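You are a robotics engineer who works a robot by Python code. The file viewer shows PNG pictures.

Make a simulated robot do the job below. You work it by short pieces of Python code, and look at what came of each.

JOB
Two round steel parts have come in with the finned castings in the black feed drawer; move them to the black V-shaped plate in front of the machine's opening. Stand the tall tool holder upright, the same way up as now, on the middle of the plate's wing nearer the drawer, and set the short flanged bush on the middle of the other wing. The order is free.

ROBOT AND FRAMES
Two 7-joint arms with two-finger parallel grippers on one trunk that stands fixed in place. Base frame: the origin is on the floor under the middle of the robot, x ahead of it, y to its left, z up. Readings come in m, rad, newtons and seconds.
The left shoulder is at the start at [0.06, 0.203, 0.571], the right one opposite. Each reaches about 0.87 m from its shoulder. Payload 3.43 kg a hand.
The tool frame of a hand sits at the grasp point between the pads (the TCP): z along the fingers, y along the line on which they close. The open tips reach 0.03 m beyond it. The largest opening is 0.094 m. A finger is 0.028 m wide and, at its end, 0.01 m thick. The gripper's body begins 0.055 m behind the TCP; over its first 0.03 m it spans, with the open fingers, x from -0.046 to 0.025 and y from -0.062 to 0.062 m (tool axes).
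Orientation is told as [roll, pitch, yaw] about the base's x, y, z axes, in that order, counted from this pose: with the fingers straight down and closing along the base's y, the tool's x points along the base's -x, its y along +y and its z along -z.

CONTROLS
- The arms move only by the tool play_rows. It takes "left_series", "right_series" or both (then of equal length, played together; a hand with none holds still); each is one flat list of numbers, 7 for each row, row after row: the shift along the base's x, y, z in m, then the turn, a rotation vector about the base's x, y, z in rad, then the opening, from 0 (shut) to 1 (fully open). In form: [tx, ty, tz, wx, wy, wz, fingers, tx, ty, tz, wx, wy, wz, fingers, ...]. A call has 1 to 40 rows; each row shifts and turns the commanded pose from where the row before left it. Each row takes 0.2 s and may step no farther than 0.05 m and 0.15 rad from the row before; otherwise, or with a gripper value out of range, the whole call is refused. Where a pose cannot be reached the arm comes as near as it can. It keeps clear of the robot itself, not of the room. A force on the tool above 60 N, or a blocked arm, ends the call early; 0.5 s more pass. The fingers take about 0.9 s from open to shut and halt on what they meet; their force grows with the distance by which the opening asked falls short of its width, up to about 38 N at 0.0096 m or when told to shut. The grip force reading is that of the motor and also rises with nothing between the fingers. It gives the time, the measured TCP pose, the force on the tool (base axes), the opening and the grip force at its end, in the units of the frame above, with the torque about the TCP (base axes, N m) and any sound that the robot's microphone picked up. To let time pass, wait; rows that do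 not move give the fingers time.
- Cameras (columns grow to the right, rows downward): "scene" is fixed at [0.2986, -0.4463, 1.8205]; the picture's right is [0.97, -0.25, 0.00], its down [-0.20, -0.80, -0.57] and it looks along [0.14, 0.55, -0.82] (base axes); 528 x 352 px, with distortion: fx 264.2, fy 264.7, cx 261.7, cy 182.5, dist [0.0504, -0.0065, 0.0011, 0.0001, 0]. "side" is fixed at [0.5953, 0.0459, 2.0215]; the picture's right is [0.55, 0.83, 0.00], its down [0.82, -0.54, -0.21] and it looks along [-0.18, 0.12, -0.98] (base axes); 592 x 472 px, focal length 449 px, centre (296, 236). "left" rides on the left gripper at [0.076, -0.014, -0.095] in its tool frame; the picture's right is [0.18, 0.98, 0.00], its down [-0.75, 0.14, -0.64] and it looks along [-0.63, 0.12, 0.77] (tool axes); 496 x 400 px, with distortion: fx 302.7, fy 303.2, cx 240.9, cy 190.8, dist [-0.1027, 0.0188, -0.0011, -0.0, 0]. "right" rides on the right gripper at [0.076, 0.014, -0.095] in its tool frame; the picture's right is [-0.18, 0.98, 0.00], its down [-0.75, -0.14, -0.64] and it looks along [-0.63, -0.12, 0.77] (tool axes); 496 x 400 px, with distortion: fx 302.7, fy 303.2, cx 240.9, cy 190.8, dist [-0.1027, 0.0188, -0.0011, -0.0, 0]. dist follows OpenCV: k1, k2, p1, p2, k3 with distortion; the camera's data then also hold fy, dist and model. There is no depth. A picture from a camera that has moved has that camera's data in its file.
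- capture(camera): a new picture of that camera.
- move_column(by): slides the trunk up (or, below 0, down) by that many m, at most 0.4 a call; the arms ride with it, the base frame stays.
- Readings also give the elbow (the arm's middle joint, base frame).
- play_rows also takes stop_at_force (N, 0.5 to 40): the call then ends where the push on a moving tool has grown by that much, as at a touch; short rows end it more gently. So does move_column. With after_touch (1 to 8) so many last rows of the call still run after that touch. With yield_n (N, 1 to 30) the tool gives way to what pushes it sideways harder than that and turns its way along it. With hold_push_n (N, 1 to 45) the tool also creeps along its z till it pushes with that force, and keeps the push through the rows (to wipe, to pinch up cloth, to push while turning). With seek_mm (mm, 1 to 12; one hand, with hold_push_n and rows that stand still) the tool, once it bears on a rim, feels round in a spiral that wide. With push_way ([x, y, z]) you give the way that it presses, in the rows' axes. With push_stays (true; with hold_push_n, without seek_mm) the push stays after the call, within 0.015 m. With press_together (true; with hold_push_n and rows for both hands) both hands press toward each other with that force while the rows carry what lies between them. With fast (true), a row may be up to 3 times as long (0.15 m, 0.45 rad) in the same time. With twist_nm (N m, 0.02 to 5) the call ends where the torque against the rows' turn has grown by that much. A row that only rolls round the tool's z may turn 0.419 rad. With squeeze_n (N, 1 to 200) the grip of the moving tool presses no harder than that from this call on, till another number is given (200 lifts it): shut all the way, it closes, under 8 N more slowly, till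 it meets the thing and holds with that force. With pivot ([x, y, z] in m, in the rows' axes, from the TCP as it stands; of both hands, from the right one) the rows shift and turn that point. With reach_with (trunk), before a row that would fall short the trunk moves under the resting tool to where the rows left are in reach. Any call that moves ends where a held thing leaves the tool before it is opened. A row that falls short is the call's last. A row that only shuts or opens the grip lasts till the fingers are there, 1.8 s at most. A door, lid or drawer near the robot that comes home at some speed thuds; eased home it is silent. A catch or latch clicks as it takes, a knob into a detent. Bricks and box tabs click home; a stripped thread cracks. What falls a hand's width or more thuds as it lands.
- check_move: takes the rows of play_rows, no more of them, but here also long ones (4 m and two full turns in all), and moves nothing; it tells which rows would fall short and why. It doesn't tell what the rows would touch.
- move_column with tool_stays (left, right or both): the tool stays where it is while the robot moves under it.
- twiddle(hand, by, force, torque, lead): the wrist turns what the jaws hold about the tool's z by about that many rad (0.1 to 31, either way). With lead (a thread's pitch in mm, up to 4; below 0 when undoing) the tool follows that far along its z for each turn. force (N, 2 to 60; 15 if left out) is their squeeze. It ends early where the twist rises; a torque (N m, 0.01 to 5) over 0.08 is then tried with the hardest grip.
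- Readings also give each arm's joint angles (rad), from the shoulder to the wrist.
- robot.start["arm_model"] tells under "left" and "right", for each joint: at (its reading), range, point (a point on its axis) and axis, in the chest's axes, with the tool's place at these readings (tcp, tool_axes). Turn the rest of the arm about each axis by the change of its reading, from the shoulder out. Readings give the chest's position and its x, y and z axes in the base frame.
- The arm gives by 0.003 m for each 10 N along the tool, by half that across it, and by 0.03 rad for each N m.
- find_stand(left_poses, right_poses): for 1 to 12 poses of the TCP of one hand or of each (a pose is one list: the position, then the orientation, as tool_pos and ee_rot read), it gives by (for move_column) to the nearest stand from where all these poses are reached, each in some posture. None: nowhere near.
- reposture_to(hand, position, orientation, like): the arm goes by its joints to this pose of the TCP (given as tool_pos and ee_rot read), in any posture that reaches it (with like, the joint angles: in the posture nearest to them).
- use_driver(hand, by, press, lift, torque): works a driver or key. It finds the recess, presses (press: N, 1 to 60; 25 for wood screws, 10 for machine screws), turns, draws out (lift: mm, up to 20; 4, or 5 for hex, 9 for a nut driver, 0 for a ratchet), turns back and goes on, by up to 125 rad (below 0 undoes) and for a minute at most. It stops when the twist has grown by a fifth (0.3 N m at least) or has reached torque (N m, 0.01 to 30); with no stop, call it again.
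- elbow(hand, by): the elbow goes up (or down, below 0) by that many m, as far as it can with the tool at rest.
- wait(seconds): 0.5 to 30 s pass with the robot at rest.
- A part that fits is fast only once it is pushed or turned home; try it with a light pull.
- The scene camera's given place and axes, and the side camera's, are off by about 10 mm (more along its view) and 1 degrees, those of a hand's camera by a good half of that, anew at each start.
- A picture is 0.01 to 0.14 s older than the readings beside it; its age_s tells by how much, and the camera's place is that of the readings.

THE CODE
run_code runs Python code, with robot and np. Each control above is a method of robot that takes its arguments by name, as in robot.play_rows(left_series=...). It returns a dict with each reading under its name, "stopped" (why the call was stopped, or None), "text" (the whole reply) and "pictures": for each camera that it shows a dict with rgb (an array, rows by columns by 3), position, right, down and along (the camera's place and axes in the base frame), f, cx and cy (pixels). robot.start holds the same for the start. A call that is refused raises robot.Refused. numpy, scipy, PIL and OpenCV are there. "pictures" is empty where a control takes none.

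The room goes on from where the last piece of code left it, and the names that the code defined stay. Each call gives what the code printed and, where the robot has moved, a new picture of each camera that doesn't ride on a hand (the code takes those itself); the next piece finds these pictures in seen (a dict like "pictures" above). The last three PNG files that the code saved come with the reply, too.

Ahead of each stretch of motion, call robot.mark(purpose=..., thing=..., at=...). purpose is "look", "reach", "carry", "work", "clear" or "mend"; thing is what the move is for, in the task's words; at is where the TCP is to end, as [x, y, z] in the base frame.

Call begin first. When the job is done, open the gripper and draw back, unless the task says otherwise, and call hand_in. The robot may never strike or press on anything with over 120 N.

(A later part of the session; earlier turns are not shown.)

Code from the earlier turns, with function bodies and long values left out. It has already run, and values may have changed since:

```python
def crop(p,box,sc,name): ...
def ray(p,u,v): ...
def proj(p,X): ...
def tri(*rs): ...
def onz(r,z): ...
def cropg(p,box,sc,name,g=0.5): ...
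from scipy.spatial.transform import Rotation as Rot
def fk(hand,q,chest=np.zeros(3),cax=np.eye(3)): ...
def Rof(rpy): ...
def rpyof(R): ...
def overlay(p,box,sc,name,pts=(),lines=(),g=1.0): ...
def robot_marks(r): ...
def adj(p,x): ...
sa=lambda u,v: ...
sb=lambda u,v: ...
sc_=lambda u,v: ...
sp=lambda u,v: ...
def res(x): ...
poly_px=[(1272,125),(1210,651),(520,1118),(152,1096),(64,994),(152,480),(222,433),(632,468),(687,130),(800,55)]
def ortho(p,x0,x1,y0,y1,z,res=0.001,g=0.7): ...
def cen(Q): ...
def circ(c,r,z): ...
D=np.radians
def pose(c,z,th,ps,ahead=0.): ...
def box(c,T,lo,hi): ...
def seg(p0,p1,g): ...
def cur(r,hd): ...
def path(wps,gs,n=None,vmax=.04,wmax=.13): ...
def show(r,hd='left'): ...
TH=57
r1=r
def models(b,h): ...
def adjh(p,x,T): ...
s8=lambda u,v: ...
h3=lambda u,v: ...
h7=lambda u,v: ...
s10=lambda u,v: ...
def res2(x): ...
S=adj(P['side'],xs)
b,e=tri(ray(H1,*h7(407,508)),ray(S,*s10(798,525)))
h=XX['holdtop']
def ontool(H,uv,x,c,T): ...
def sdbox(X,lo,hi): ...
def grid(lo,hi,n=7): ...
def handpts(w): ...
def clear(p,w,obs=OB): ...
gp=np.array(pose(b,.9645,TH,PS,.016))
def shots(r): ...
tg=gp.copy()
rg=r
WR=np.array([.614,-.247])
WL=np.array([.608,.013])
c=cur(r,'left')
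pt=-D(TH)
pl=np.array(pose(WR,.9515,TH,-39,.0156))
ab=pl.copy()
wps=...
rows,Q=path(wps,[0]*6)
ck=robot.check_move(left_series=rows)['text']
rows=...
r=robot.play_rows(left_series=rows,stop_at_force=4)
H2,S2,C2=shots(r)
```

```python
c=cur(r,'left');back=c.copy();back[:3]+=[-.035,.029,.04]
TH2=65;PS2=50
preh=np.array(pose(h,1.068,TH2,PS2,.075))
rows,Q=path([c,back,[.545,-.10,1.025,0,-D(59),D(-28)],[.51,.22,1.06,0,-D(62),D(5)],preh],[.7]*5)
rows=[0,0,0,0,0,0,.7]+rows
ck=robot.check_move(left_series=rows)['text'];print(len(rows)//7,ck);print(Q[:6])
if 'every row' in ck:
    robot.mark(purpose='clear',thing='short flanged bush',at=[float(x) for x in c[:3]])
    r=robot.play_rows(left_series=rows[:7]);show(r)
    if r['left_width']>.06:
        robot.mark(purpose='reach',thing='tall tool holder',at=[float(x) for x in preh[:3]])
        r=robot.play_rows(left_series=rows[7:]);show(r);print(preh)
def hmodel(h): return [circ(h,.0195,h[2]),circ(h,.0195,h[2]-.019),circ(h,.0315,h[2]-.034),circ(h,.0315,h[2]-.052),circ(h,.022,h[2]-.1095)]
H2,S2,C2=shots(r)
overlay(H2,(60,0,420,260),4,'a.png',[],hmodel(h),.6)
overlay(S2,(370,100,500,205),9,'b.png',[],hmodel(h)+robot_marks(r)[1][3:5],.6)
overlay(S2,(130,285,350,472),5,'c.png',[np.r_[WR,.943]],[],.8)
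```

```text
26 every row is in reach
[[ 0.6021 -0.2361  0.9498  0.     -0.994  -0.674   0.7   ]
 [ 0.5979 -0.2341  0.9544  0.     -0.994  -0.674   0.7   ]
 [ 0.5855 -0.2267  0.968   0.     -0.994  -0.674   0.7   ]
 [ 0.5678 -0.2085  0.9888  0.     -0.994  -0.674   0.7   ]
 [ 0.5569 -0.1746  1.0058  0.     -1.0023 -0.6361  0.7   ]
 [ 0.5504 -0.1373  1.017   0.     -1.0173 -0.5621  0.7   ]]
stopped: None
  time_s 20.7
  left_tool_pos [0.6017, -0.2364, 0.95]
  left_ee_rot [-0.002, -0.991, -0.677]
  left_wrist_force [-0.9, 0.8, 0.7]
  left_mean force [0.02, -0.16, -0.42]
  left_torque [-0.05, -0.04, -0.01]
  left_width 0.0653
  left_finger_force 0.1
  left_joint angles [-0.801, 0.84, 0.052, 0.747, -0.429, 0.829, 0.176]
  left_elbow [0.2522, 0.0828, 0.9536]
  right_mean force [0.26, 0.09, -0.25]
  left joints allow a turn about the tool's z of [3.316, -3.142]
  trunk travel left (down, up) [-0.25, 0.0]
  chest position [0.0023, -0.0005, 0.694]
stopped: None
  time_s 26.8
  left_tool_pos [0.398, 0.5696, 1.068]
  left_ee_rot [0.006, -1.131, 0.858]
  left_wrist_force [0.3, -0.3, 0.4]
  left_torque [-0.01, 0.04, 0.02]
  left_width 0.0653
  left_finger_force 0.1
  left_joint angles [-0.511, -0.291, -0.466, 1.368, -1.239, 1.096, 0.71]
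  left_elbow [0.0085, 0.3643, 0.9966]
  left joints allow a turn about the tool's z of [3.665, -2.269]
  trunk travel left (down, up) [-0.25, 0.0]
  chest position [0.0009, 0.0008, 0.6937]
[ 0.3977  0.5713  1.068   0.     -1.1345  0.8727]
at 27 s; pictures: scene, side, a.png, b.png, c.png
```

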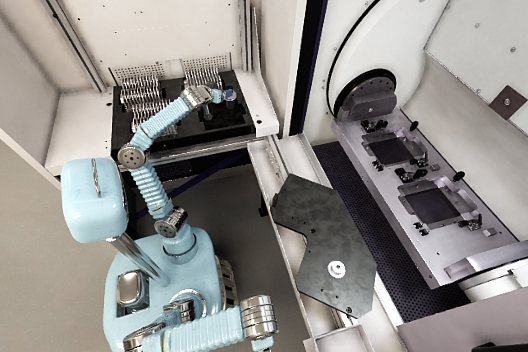

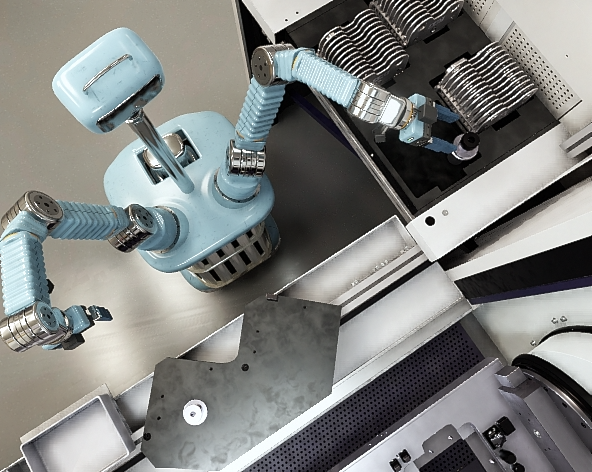

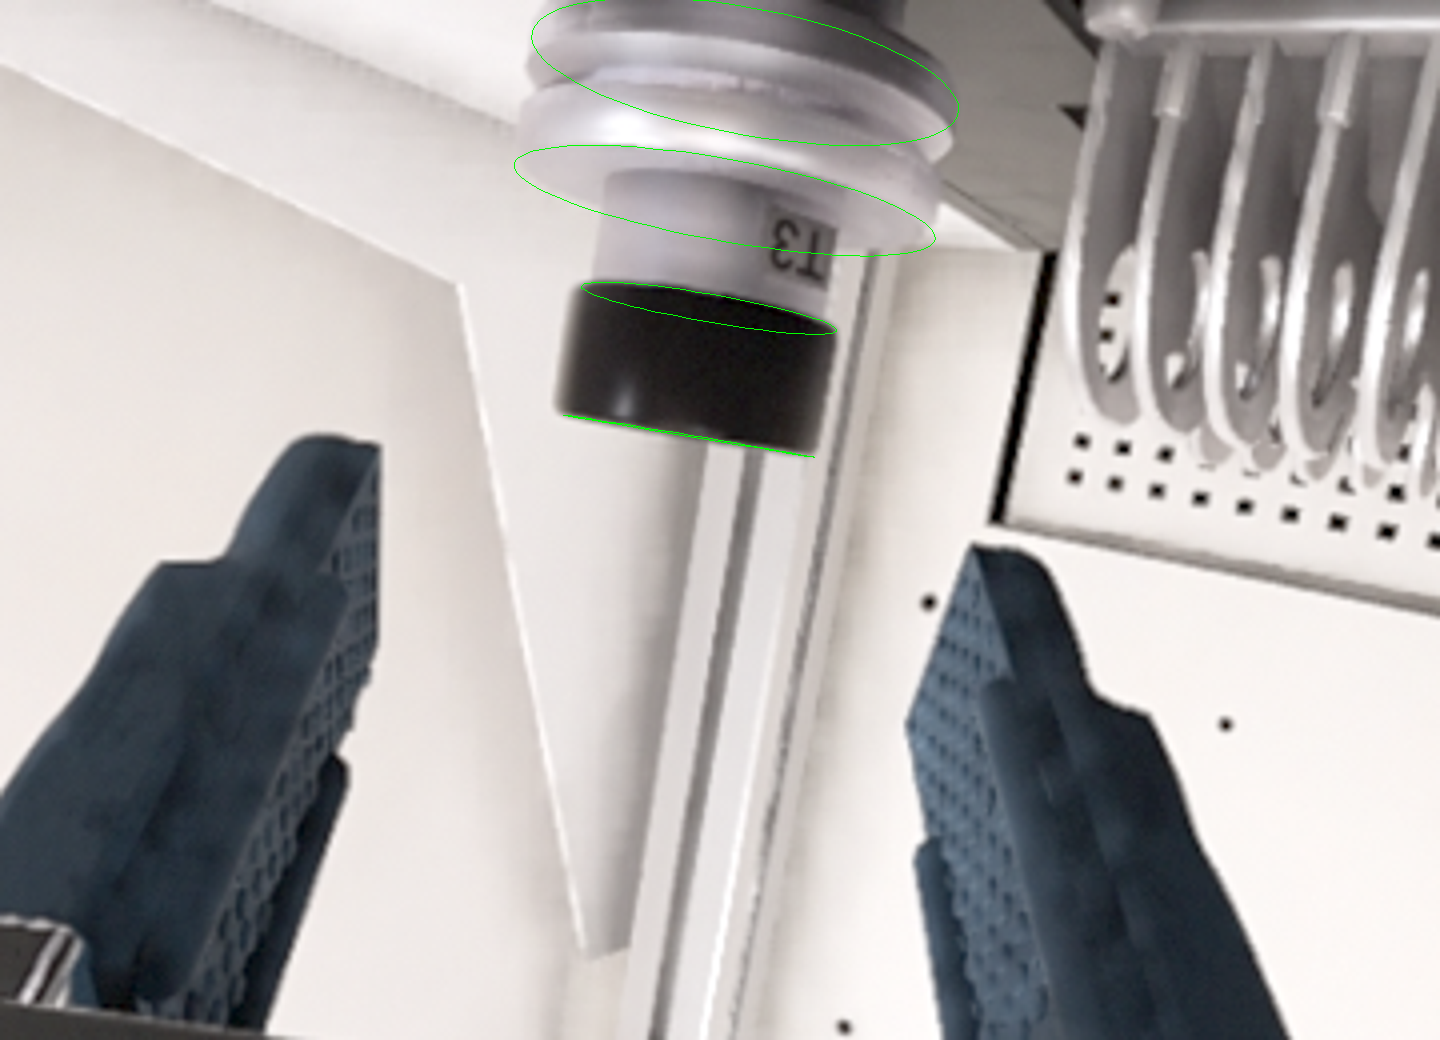

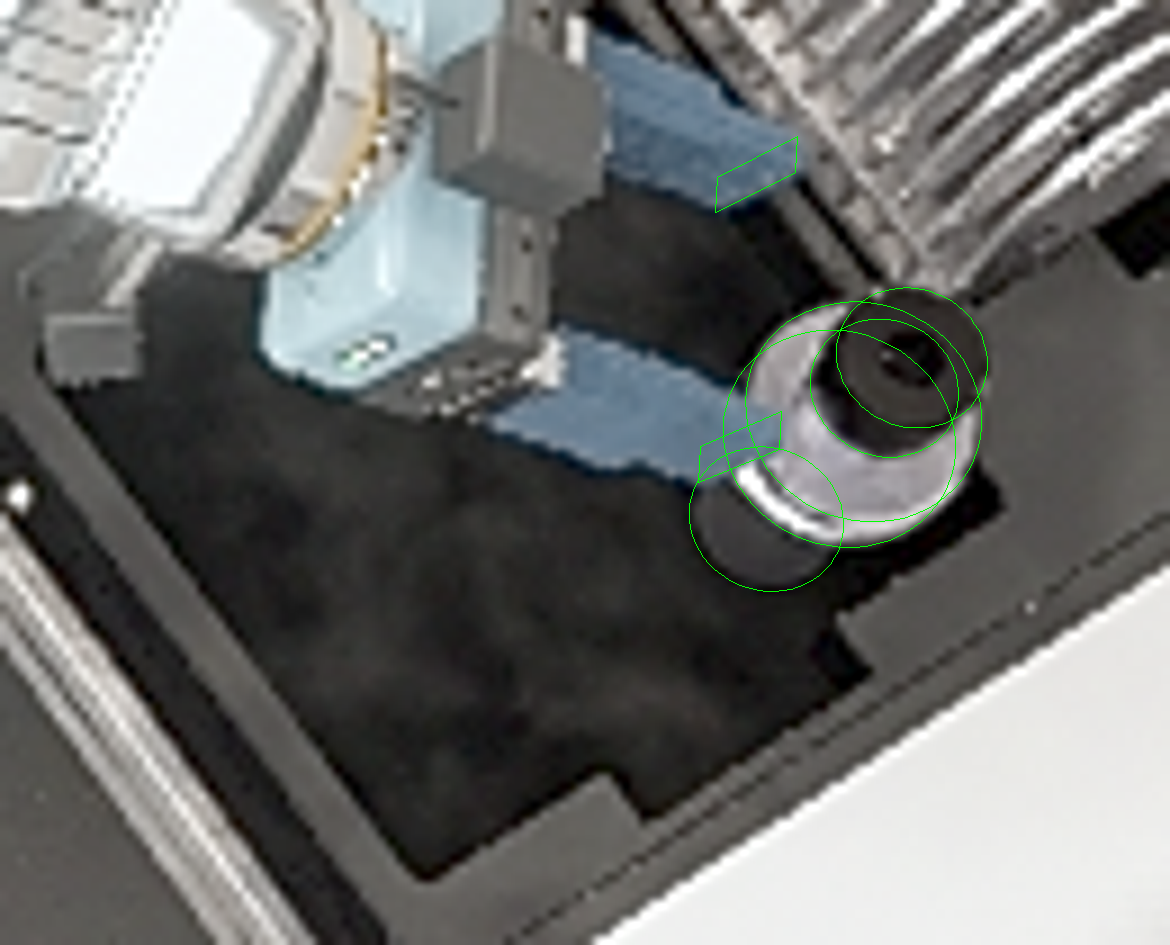

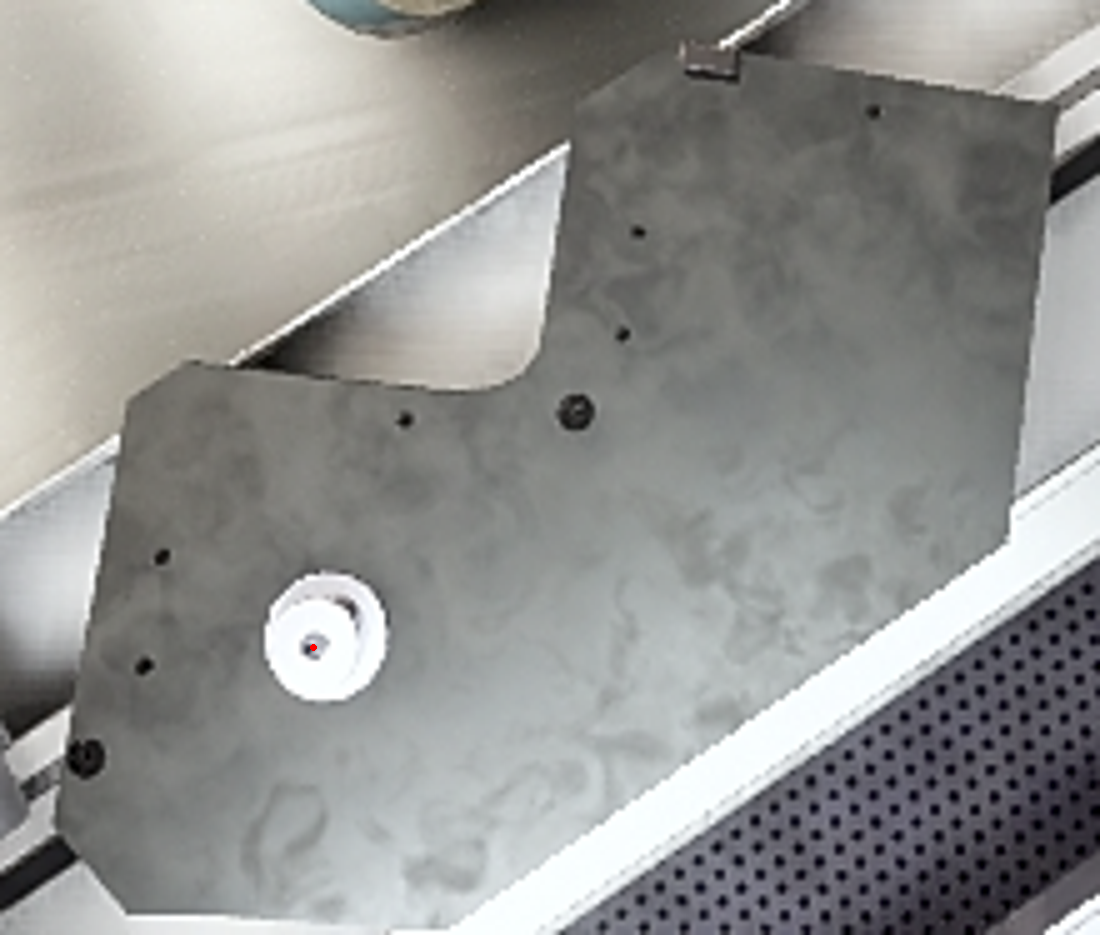

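```python
def simik(r,wps,n=40):
    q=np.array(r['left_joint angles']);ch=np.array(r['chest position']);ca=r['chest axes'];p0=cur(r,'left');out=[]
    for p1 in wps:
        p1=np.array(p1)
        for t in np.linspace(0,1,n):
            p=p0+(p1-p0)*t
            for _ in range(3):
                tcp,T,pp,ax=fk('left',q,ch,ca)
                J=np.r_[np.cross(ax,tcp-pp).T,ax.T];e=np.r_[p[:3]-tcp,Rot.from_matrix(Rof(p[3:])@T.T).as_rotvec()]
                q=q+np.linalg.pinv(J)@e
        out.append((q.copy(),pp[3],ax[3],pp[5]));p0=p1
    return out
print('test',simik(r1,[cur(rg,'left')]),rg['left_elbow'],rg['left_joint angles'])
for ps in(50,60,70):
    gh=np.array(pose(h,1.033,TH2,ps,.006));up=gh.copy();up[2]+=.045
    for o in simik(r,[gh,up]): print(ps,o)
    print(clear(gh,.066))
overlay(S2,(220,10,400,170),7,'a.png',robot_marks(r)[0],robot_marks(r)[1]+[np.linspace([-.09,.449,.949],[.5,.449,.949],9)],.6)
overlay(C2,(90,80,260,240),7,'b.png',robot_marks(r)[0],robot_marks(r)[1]+[np.linspace([-.09,.449,.949],[.5,.449,.949],9)],.6)
```

```text
test [(array([-0.4017, -0.2583, -0.4418,  1.6613, -1.2127,  0.9962,  0.9376]), array([0.0139, 0.3529, 1.0031]), array([-0.0267,  0.896 , -0.4433]), array([0.3217, 0.397 , 1.0736]))] [0.0121, 0.3531, 1.0011] [-0.408, -0.265, -0.436, 1.656, -1.215, 1.011, 0.934]
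50 (array([-0.5093, -0.1341, -0.7667,  1.2881, -1.0384,  0.8345,  0.6362]), array([0.0545, 0.3514, 1.0066]), array([-0.2487,  0.8736, -0.4182]), array([0.3226, 0.4818, 1.1196]))
50 (array([-0.5255, -0.0401, -0.8329,  1.0636, -0.8402,  0.9113,  0.454 ]), array([0.0824, 0.3385, 1.0116]), array([-0.3017,  0.8848, -0.3551]), array([0.3226, 0.4818, 1.1646]))
{'fR': ('rwall3', 58.6), 'fL': ('cast', 12.8), 'body': ('cast', 69.3), 'cam': ('front', 44.4)}
60 (array([-0.4254, -0.0572, -0.6921,  1.2627, -1.1545,  0.9364,  0.8414]), array([0.0768, 0.3384, 1.012 ]), array([-0.2623,  0.8931, -0.3654]), array([0.35  , 0.4626, 1.1196]))
60 (array([-0.408 ,  0.0298, -0.7181,  1.0336, -0.9811,  1.0008,  0.6586]), array([0.1036, 0.3277, 1.0138]), array([-0.3046,  0.9011, -0.3087]), array([0.35  , 0.4626, 1.1646]))
{'fR': ('cast', 58.0), 'fL': ('cast', 16.3), 'body': ('cast', 82.8), 'cam': ('front', 40.0)}
70 (array([-0.3699,  0.0336, -0.6571,  1.2016, -1.2141,  1.0581,  0.988 ]), array([0.1052, 0.3268, 1.0139]), array([-0.2826,  0.9077, -0.3101]), array([0.3803, 0.4485, 1.1196]))
70 (array([-0.3284,  0.1194, -0.6608,  0.9596, -1.0624,  1.1156,  0.8037]), array([0.1325, 0.3182, 1.012 ]), array([-0.322 ,  0.9116, -0.2556]), array([0.3803, 0.4485, 1.1646]))
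{'fR': ('cast', 50.5), 'fL': ('cast', 21.1), 'body': ('rwall', 85.2), 'cam': ('front', 36.2)}
at 27 s; pictures: a.png, b.png
```

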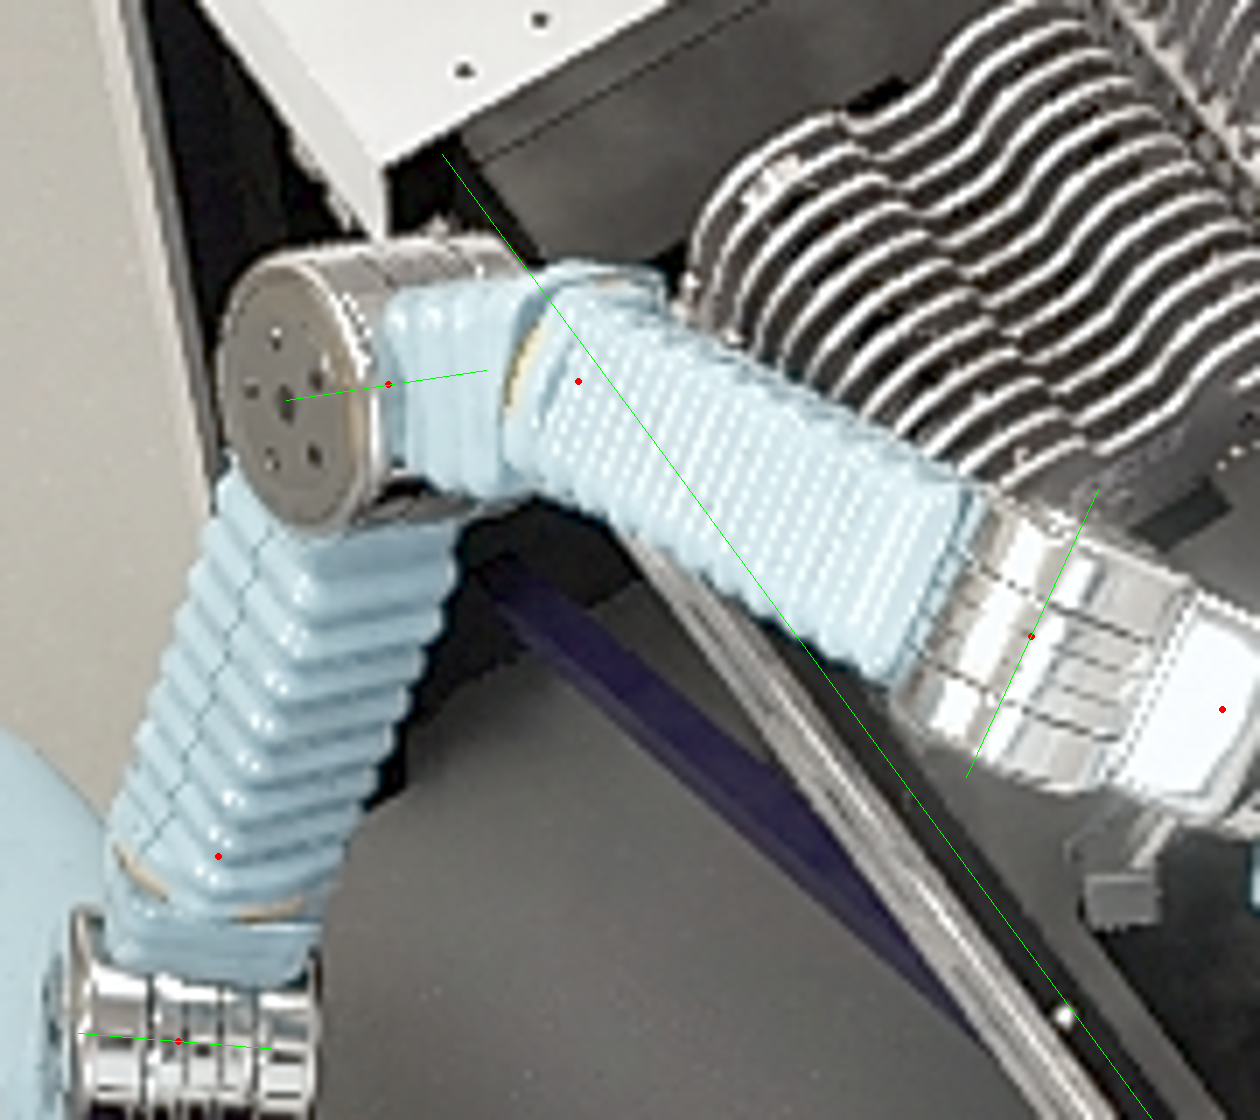

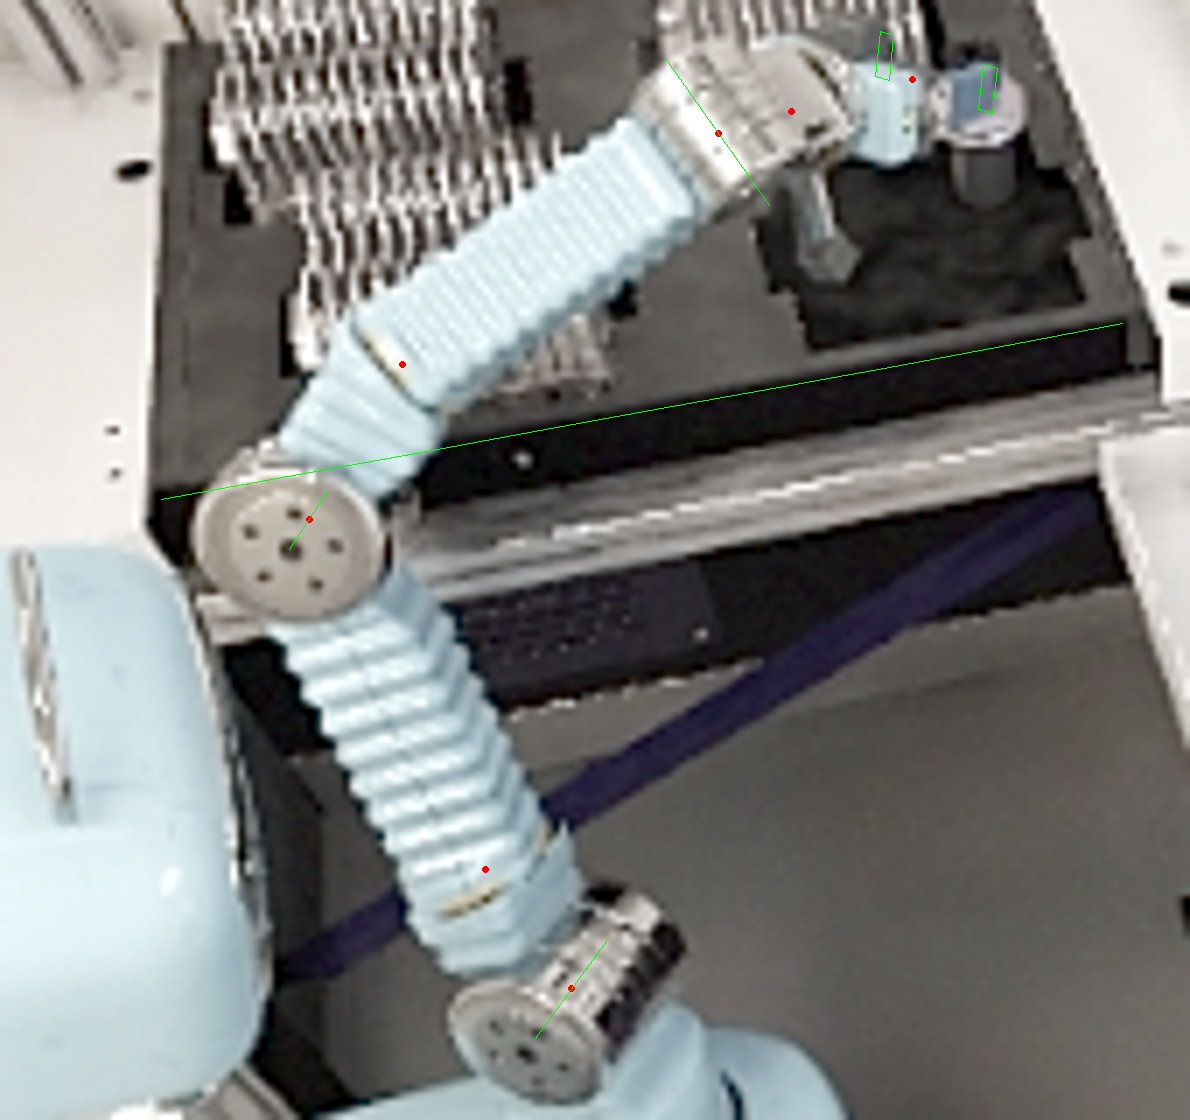

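```python
PS2=54
gh=np.array(pose(h,1.033,TH2,PS2,.006))
robot.mark(purpose='reach',thing='tall tool holder',at=[float(x) for x in gh[:3]])
rows,Q=path([cur(r,'left'),gh],[.7,.7],n=7)
ck=robot.check_move(left_series=rows)['text'];print(ck)
if 'every row' in ck:
    r=robot.play_rows(left_series=rows);show(r);print(gh)
H2,S2,C2=shots(r)
overlay(H2,(60,0,420,260),4,'a.png',[],hmodel(h),.6)
overlay(S2,(370,100,500,205),9,'b.png',[],hmodel(h)+robot_marks(r)[1][3:5],.6)
```

```text
every row is in reach
stopped: None
  time_s 28.5
  left_tool_pos [0.4422, 0.6248, 1.0328]
  left_ee_rot [-0.007, -1.142, 0.951]
  left_wrist_force [0.3, -0.5, -0.3]
  left_torque [0.0, 0.02, -0.02]
  left_width 0.0653
  left_finger_force 0.0
  left_joint angles [-0.456, -0.113, -0.712, 1.288, -1.105, 0.867, 0.737]
  left_elbow [0.0588, 0.3476, 1.0084]
  left joints allow a turn about the tool's z of [3.665, -2.269]
  trunk travel left (down, up) [-0.25, 0.0]
  chest position [0.0011, 0.0009, 0.6938]
[ 0.4424  0.6239  1.033   0.     -1.1345  0.9425]
at 29 s; pictures: scene, side, a.png, b.png
```

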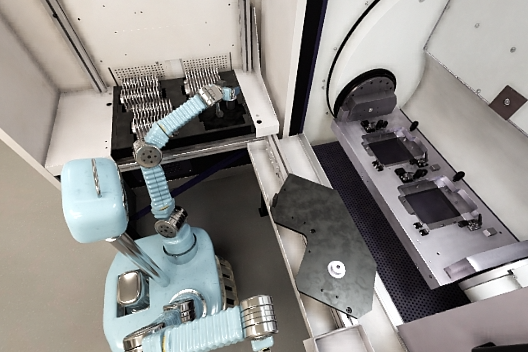

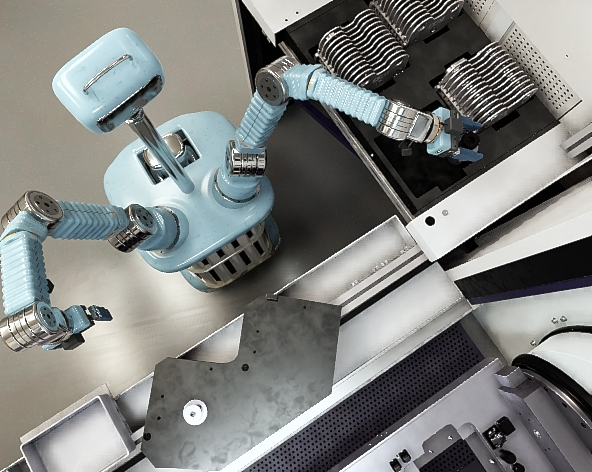

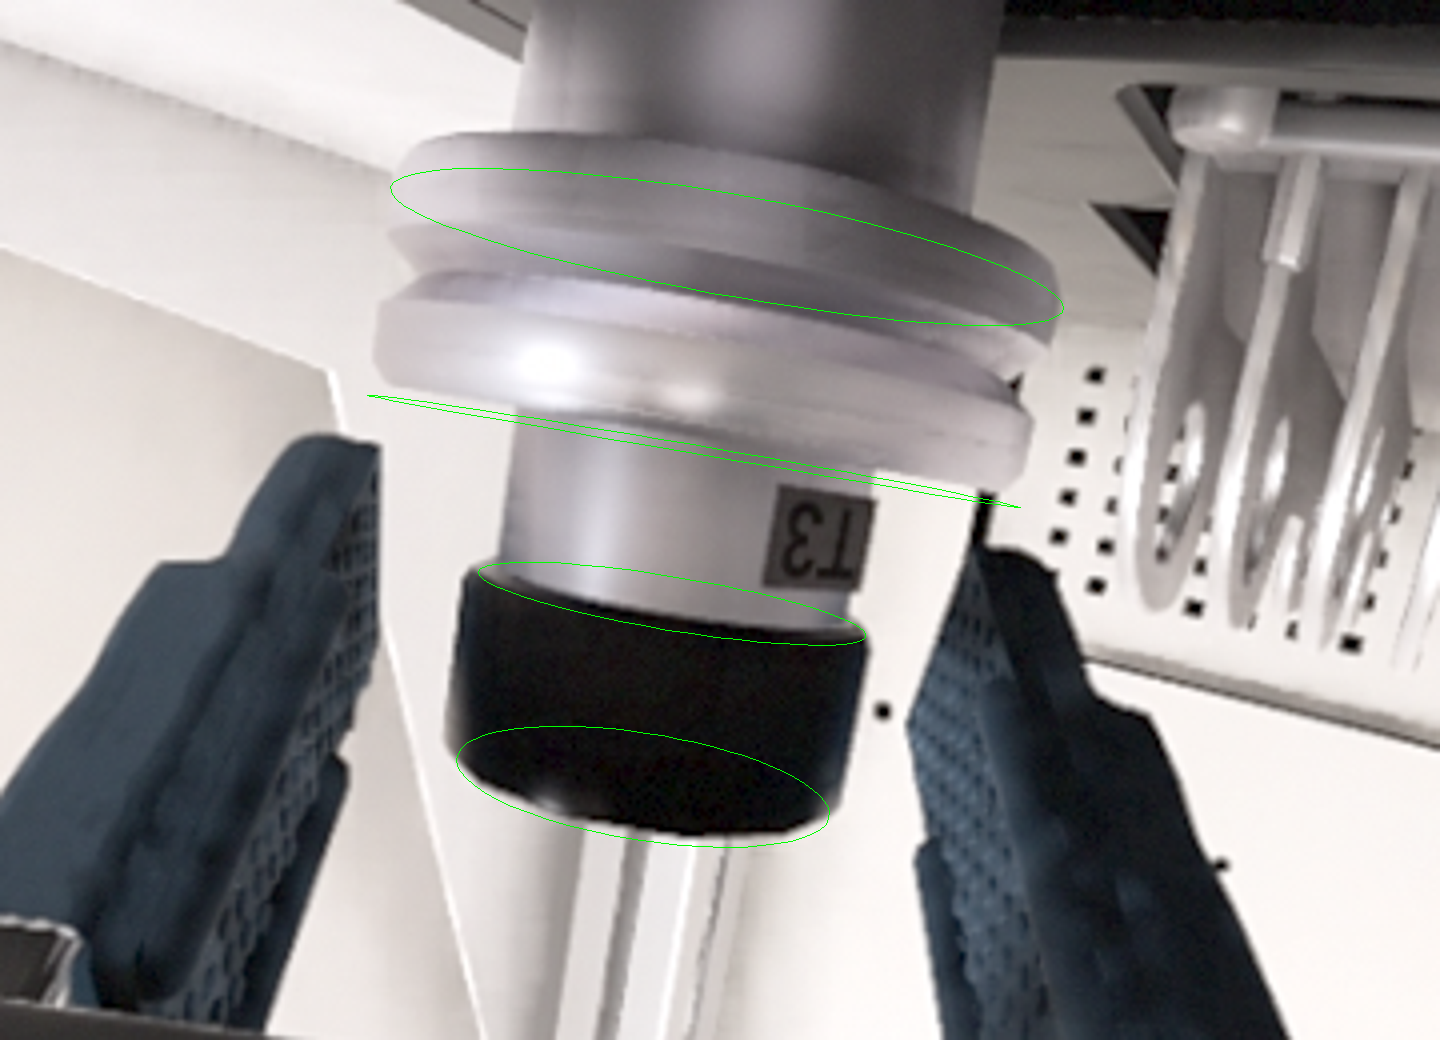

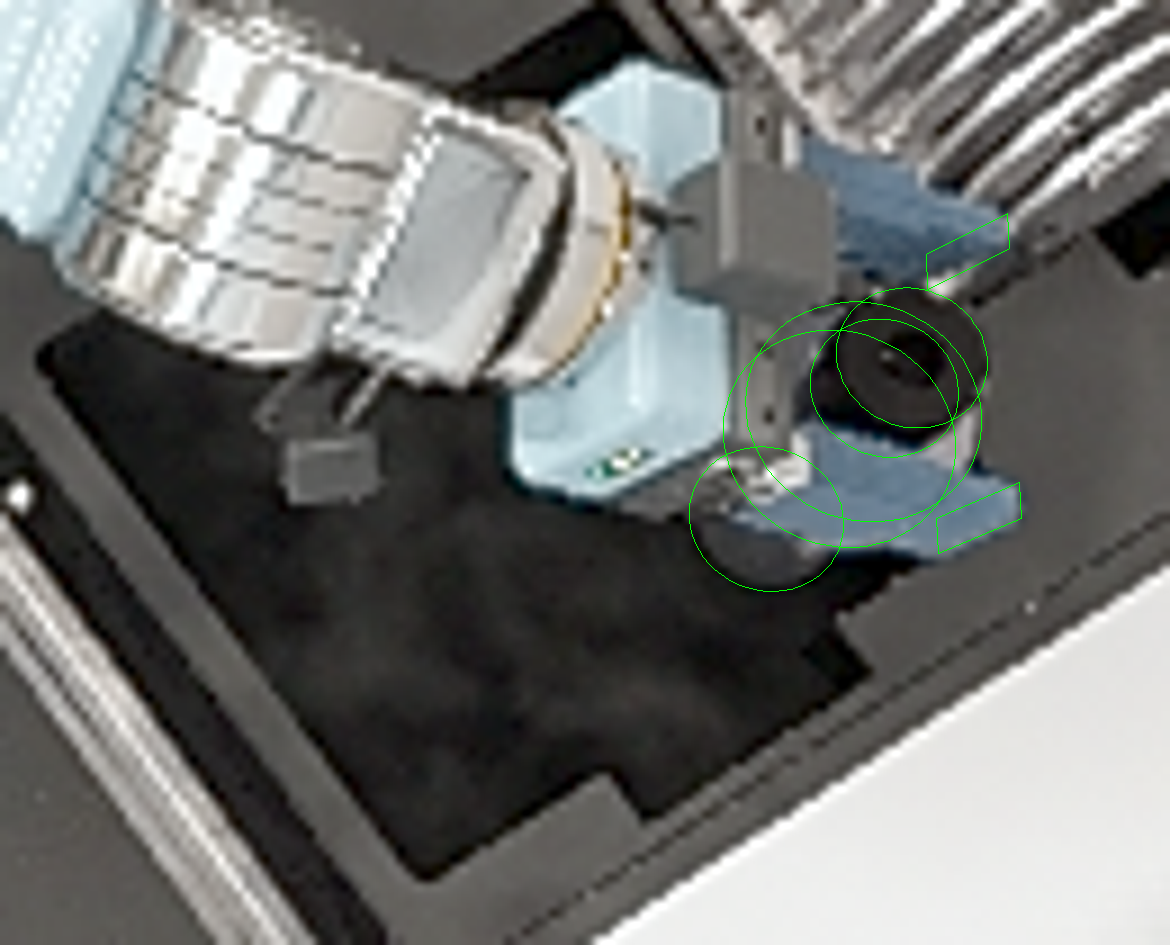

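```python
r=robot.play_rows(left_series=[0,0,0,0,0,0,0]);show(r);rh=r
Hg,_,_=shots(r)
plh=np.array(pose(WL,1.0205,TH2,-15,.006))
if r['stopped'] is None and .035<r['left_width']<.044:
    robot.mark(purpose='carry',thing='tall tool holder',at=[float(x) for x in plh[:3]])
    c=cur(r,'left');m=c.copy();m[:3]+=[0,-.001,.025];up=c.copy();up[:3]+=[-.002,-.02,.05]
    rows,Q=path([c,m,up],[0,0,0],n=6)
    r=robot.play_rows(left_series=rows);show(r);print(up)
H2,S2,C2=shots(r)
cropg(Hg,(60,0,420,260),3,'a.png',.7);cropg(H2,(60,0,420,260),3,'b.png',.7)
cropg(C2,(180,60,280,150),9,'c.png',.6)
```

```text
stopped: None
  time_s 29.6
  left_tool_pos [0.4423, 0.6249, 1.0329]
  left_ee_rot [-0.002, -1.14, 0.944]
  left_wrist_force [0.3, 0.0, -0.8]
  left_mean force [0.55, 0.38, 0.72]
  left_torque [-0.02, -0.04, -0.06]
  left_width 0.0425
  left_finger_force 37.7
  left_joint angles [-0.454, -0.112, -0.714, 1.286, -1.1, 0.867, 0.73]
  left_elbow [0.061, 0.3466, 1.0071]
  right_mean force [-0.11, -0.03, -0.09]
  left joints allow a turn about the tool's z of [3.665, -2.269]
  trunk travel left (down, up) [-0.25, 0.0]
  chest position [0.0011, 0.0009, 0.6937]
stopped: None
  time_s 31.1
  left_tool_pos [0.4416, 0.6055, 1.0806]
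  left_ee_rot [0.0, -1.137, 0.943]
  left_wrist_force [0.1, 0.0, -12.2]
  left_torque [-0.01, 0.02, -0.03]
  left_width 0.0424
  left_finger_force 36.2
  left_joint angles [-0.485, -0.058, -0.679, 1.101, -1.026, 1.002, 0.618]
  left_elbow [0.0773, 0.3363, 1.0112]
  left joints allow a turn about the tool's z of [3.665, -2.269]
  trunk travel left (down, up) [-0.25, 0.0]
  chest position [0.0018, 0.001, 0.6931]
[ 0.4403  0.6049  1.0829 -0.002  -1.14    0.944 ]
at 31 s; pictures: scene, side, a.png, b.png, c.png
```

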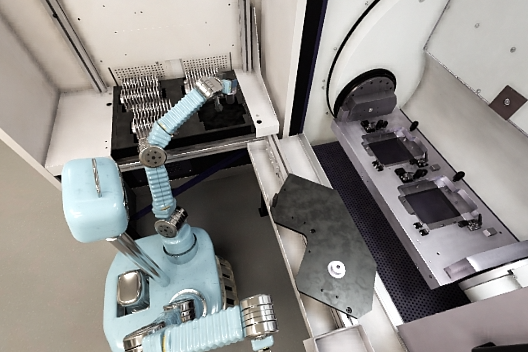

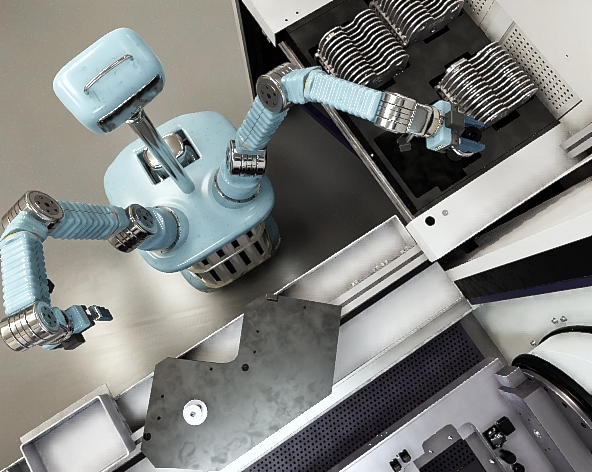

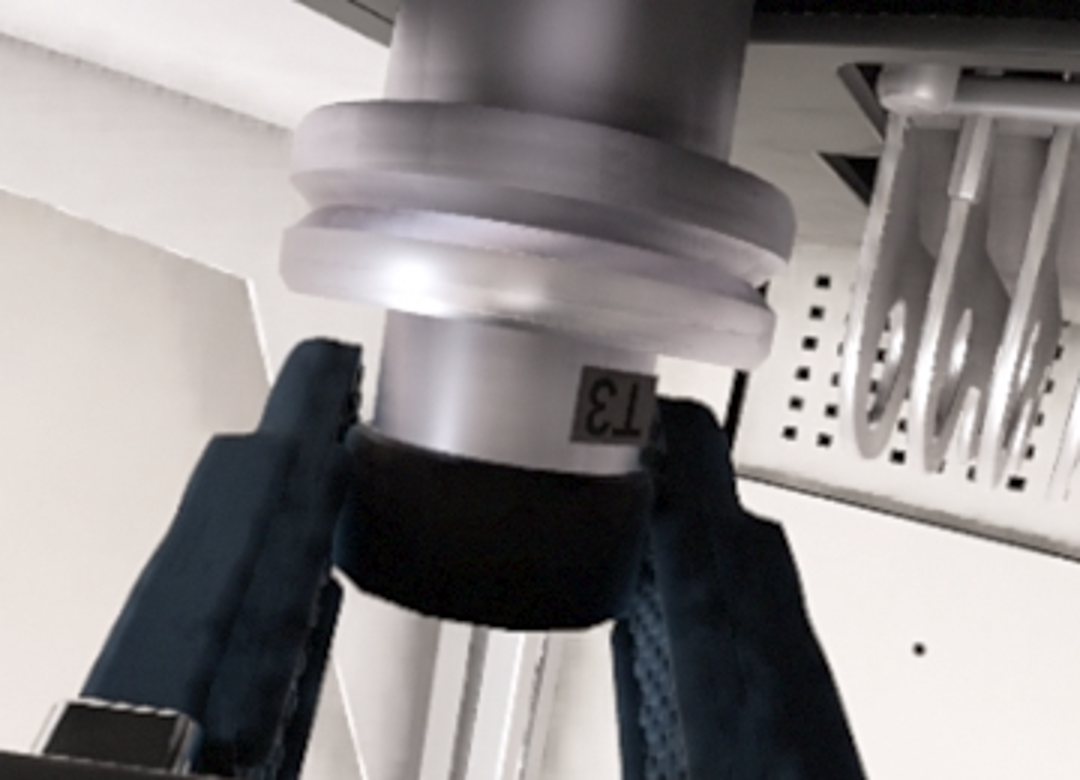

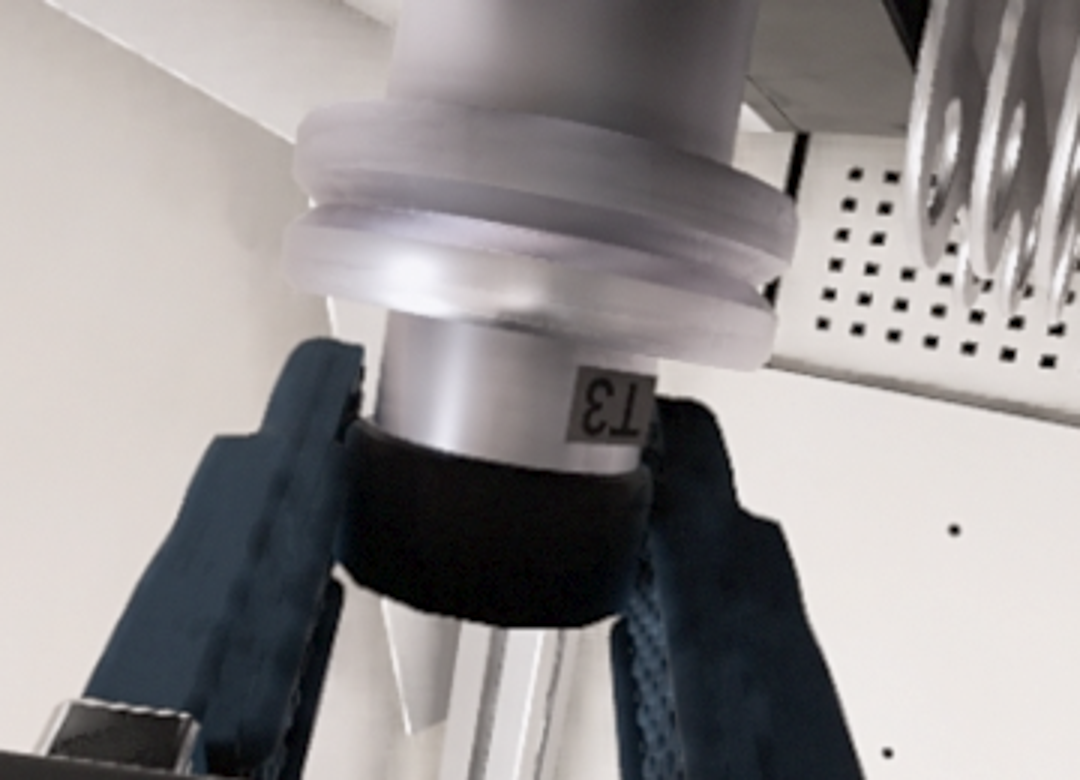

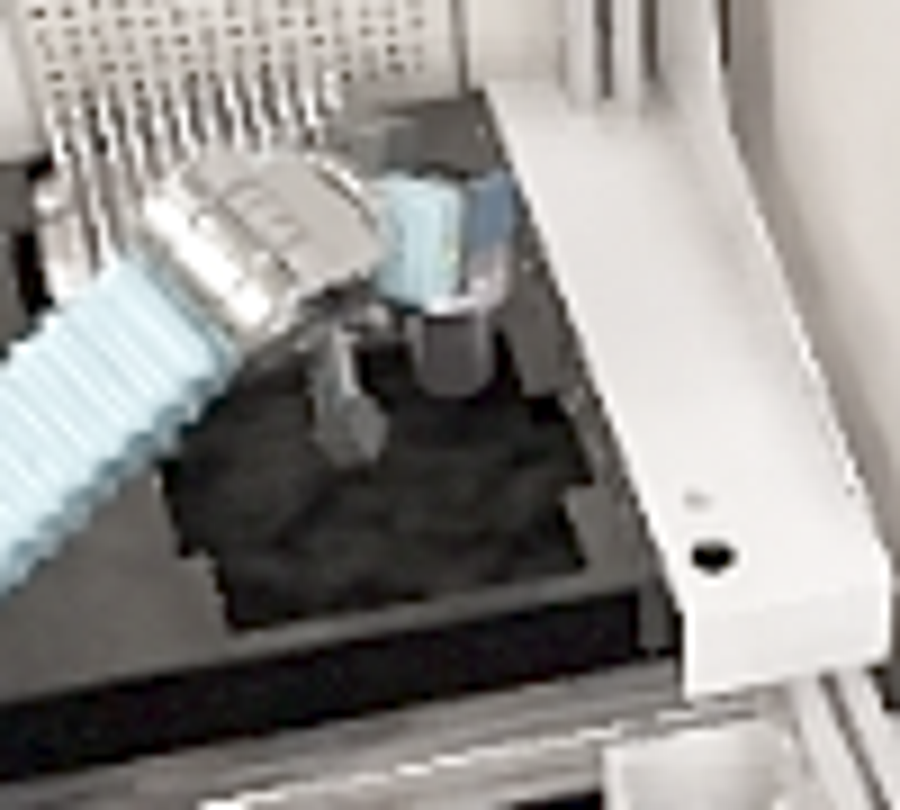

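```python
c=cur(r,'left');pt=-1.14
ab=plh.copy();ab[2]=1.032;ab[4]=pt
rows,Q=path([c,[.51,.40,1.08,0,pt,D(28)],[.588,.11,1.062,0,pt,D(-6)],ab],[0]*4,vmax=.033)
ck=robot.check_move(left_series=rows)['text'];print(len(rows)//7,ck)
if 'every row' in ck:
    r=robot.play_rows(left_series=rows);show(r);print(ab)
H2,S2,C2=shots(r)
Tg=Rof(rh['left_ee_rot']);hl=Tg.T@(h-rh['left_tool_pos']);hn=np.array(r['left_tool_pos'])+Rof(r['left_ee_rot'])@hl;print(hn)
cropg(H2,(60,0,420,260),3,'a.png',.7)
overlay(S2,(130,240,350,472),5,'b.png',[np.r_[WL,.914]],hmodel(hn),.8)
overlay(C2,(255,150,355,250),10,'c.png',[np.r_[WL,.914]],hmodel(hn),.8)
```

```text
22 every row is in reach
stopped: None
  time_s 36.7
  left_tool_pos [0.6014, 0.014, 1.0353]
  left_ee_rot [-0.003, -1.14, -0.26]
  left_wrist_force [-0.3, 0.1, -11.4]
  left_torque [0.0, 0.04, -0.02]
  left_width 0.0424
  left_finger_force 35.2
  left_joint angles [-0.841, 0.309, -0.25, 1.267, -0.668, 0.696, 0.489]
  left_elbow [0.156, 0.2194, 1.0244]
  left joints allow a turn about the tool's z of [3.665, -3.491]
  trunk travel left (down, up) [-0.25, 0.0]
  chest position [0.0007, -0.0003, 0.6939]
[ 0.6022  0.0146  1.032   0.     -1.14   -0.2618]
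[0.6063 0.012  1.0383]
at 37 s; pictures: scene, side, a.png, b.png, c.png
```

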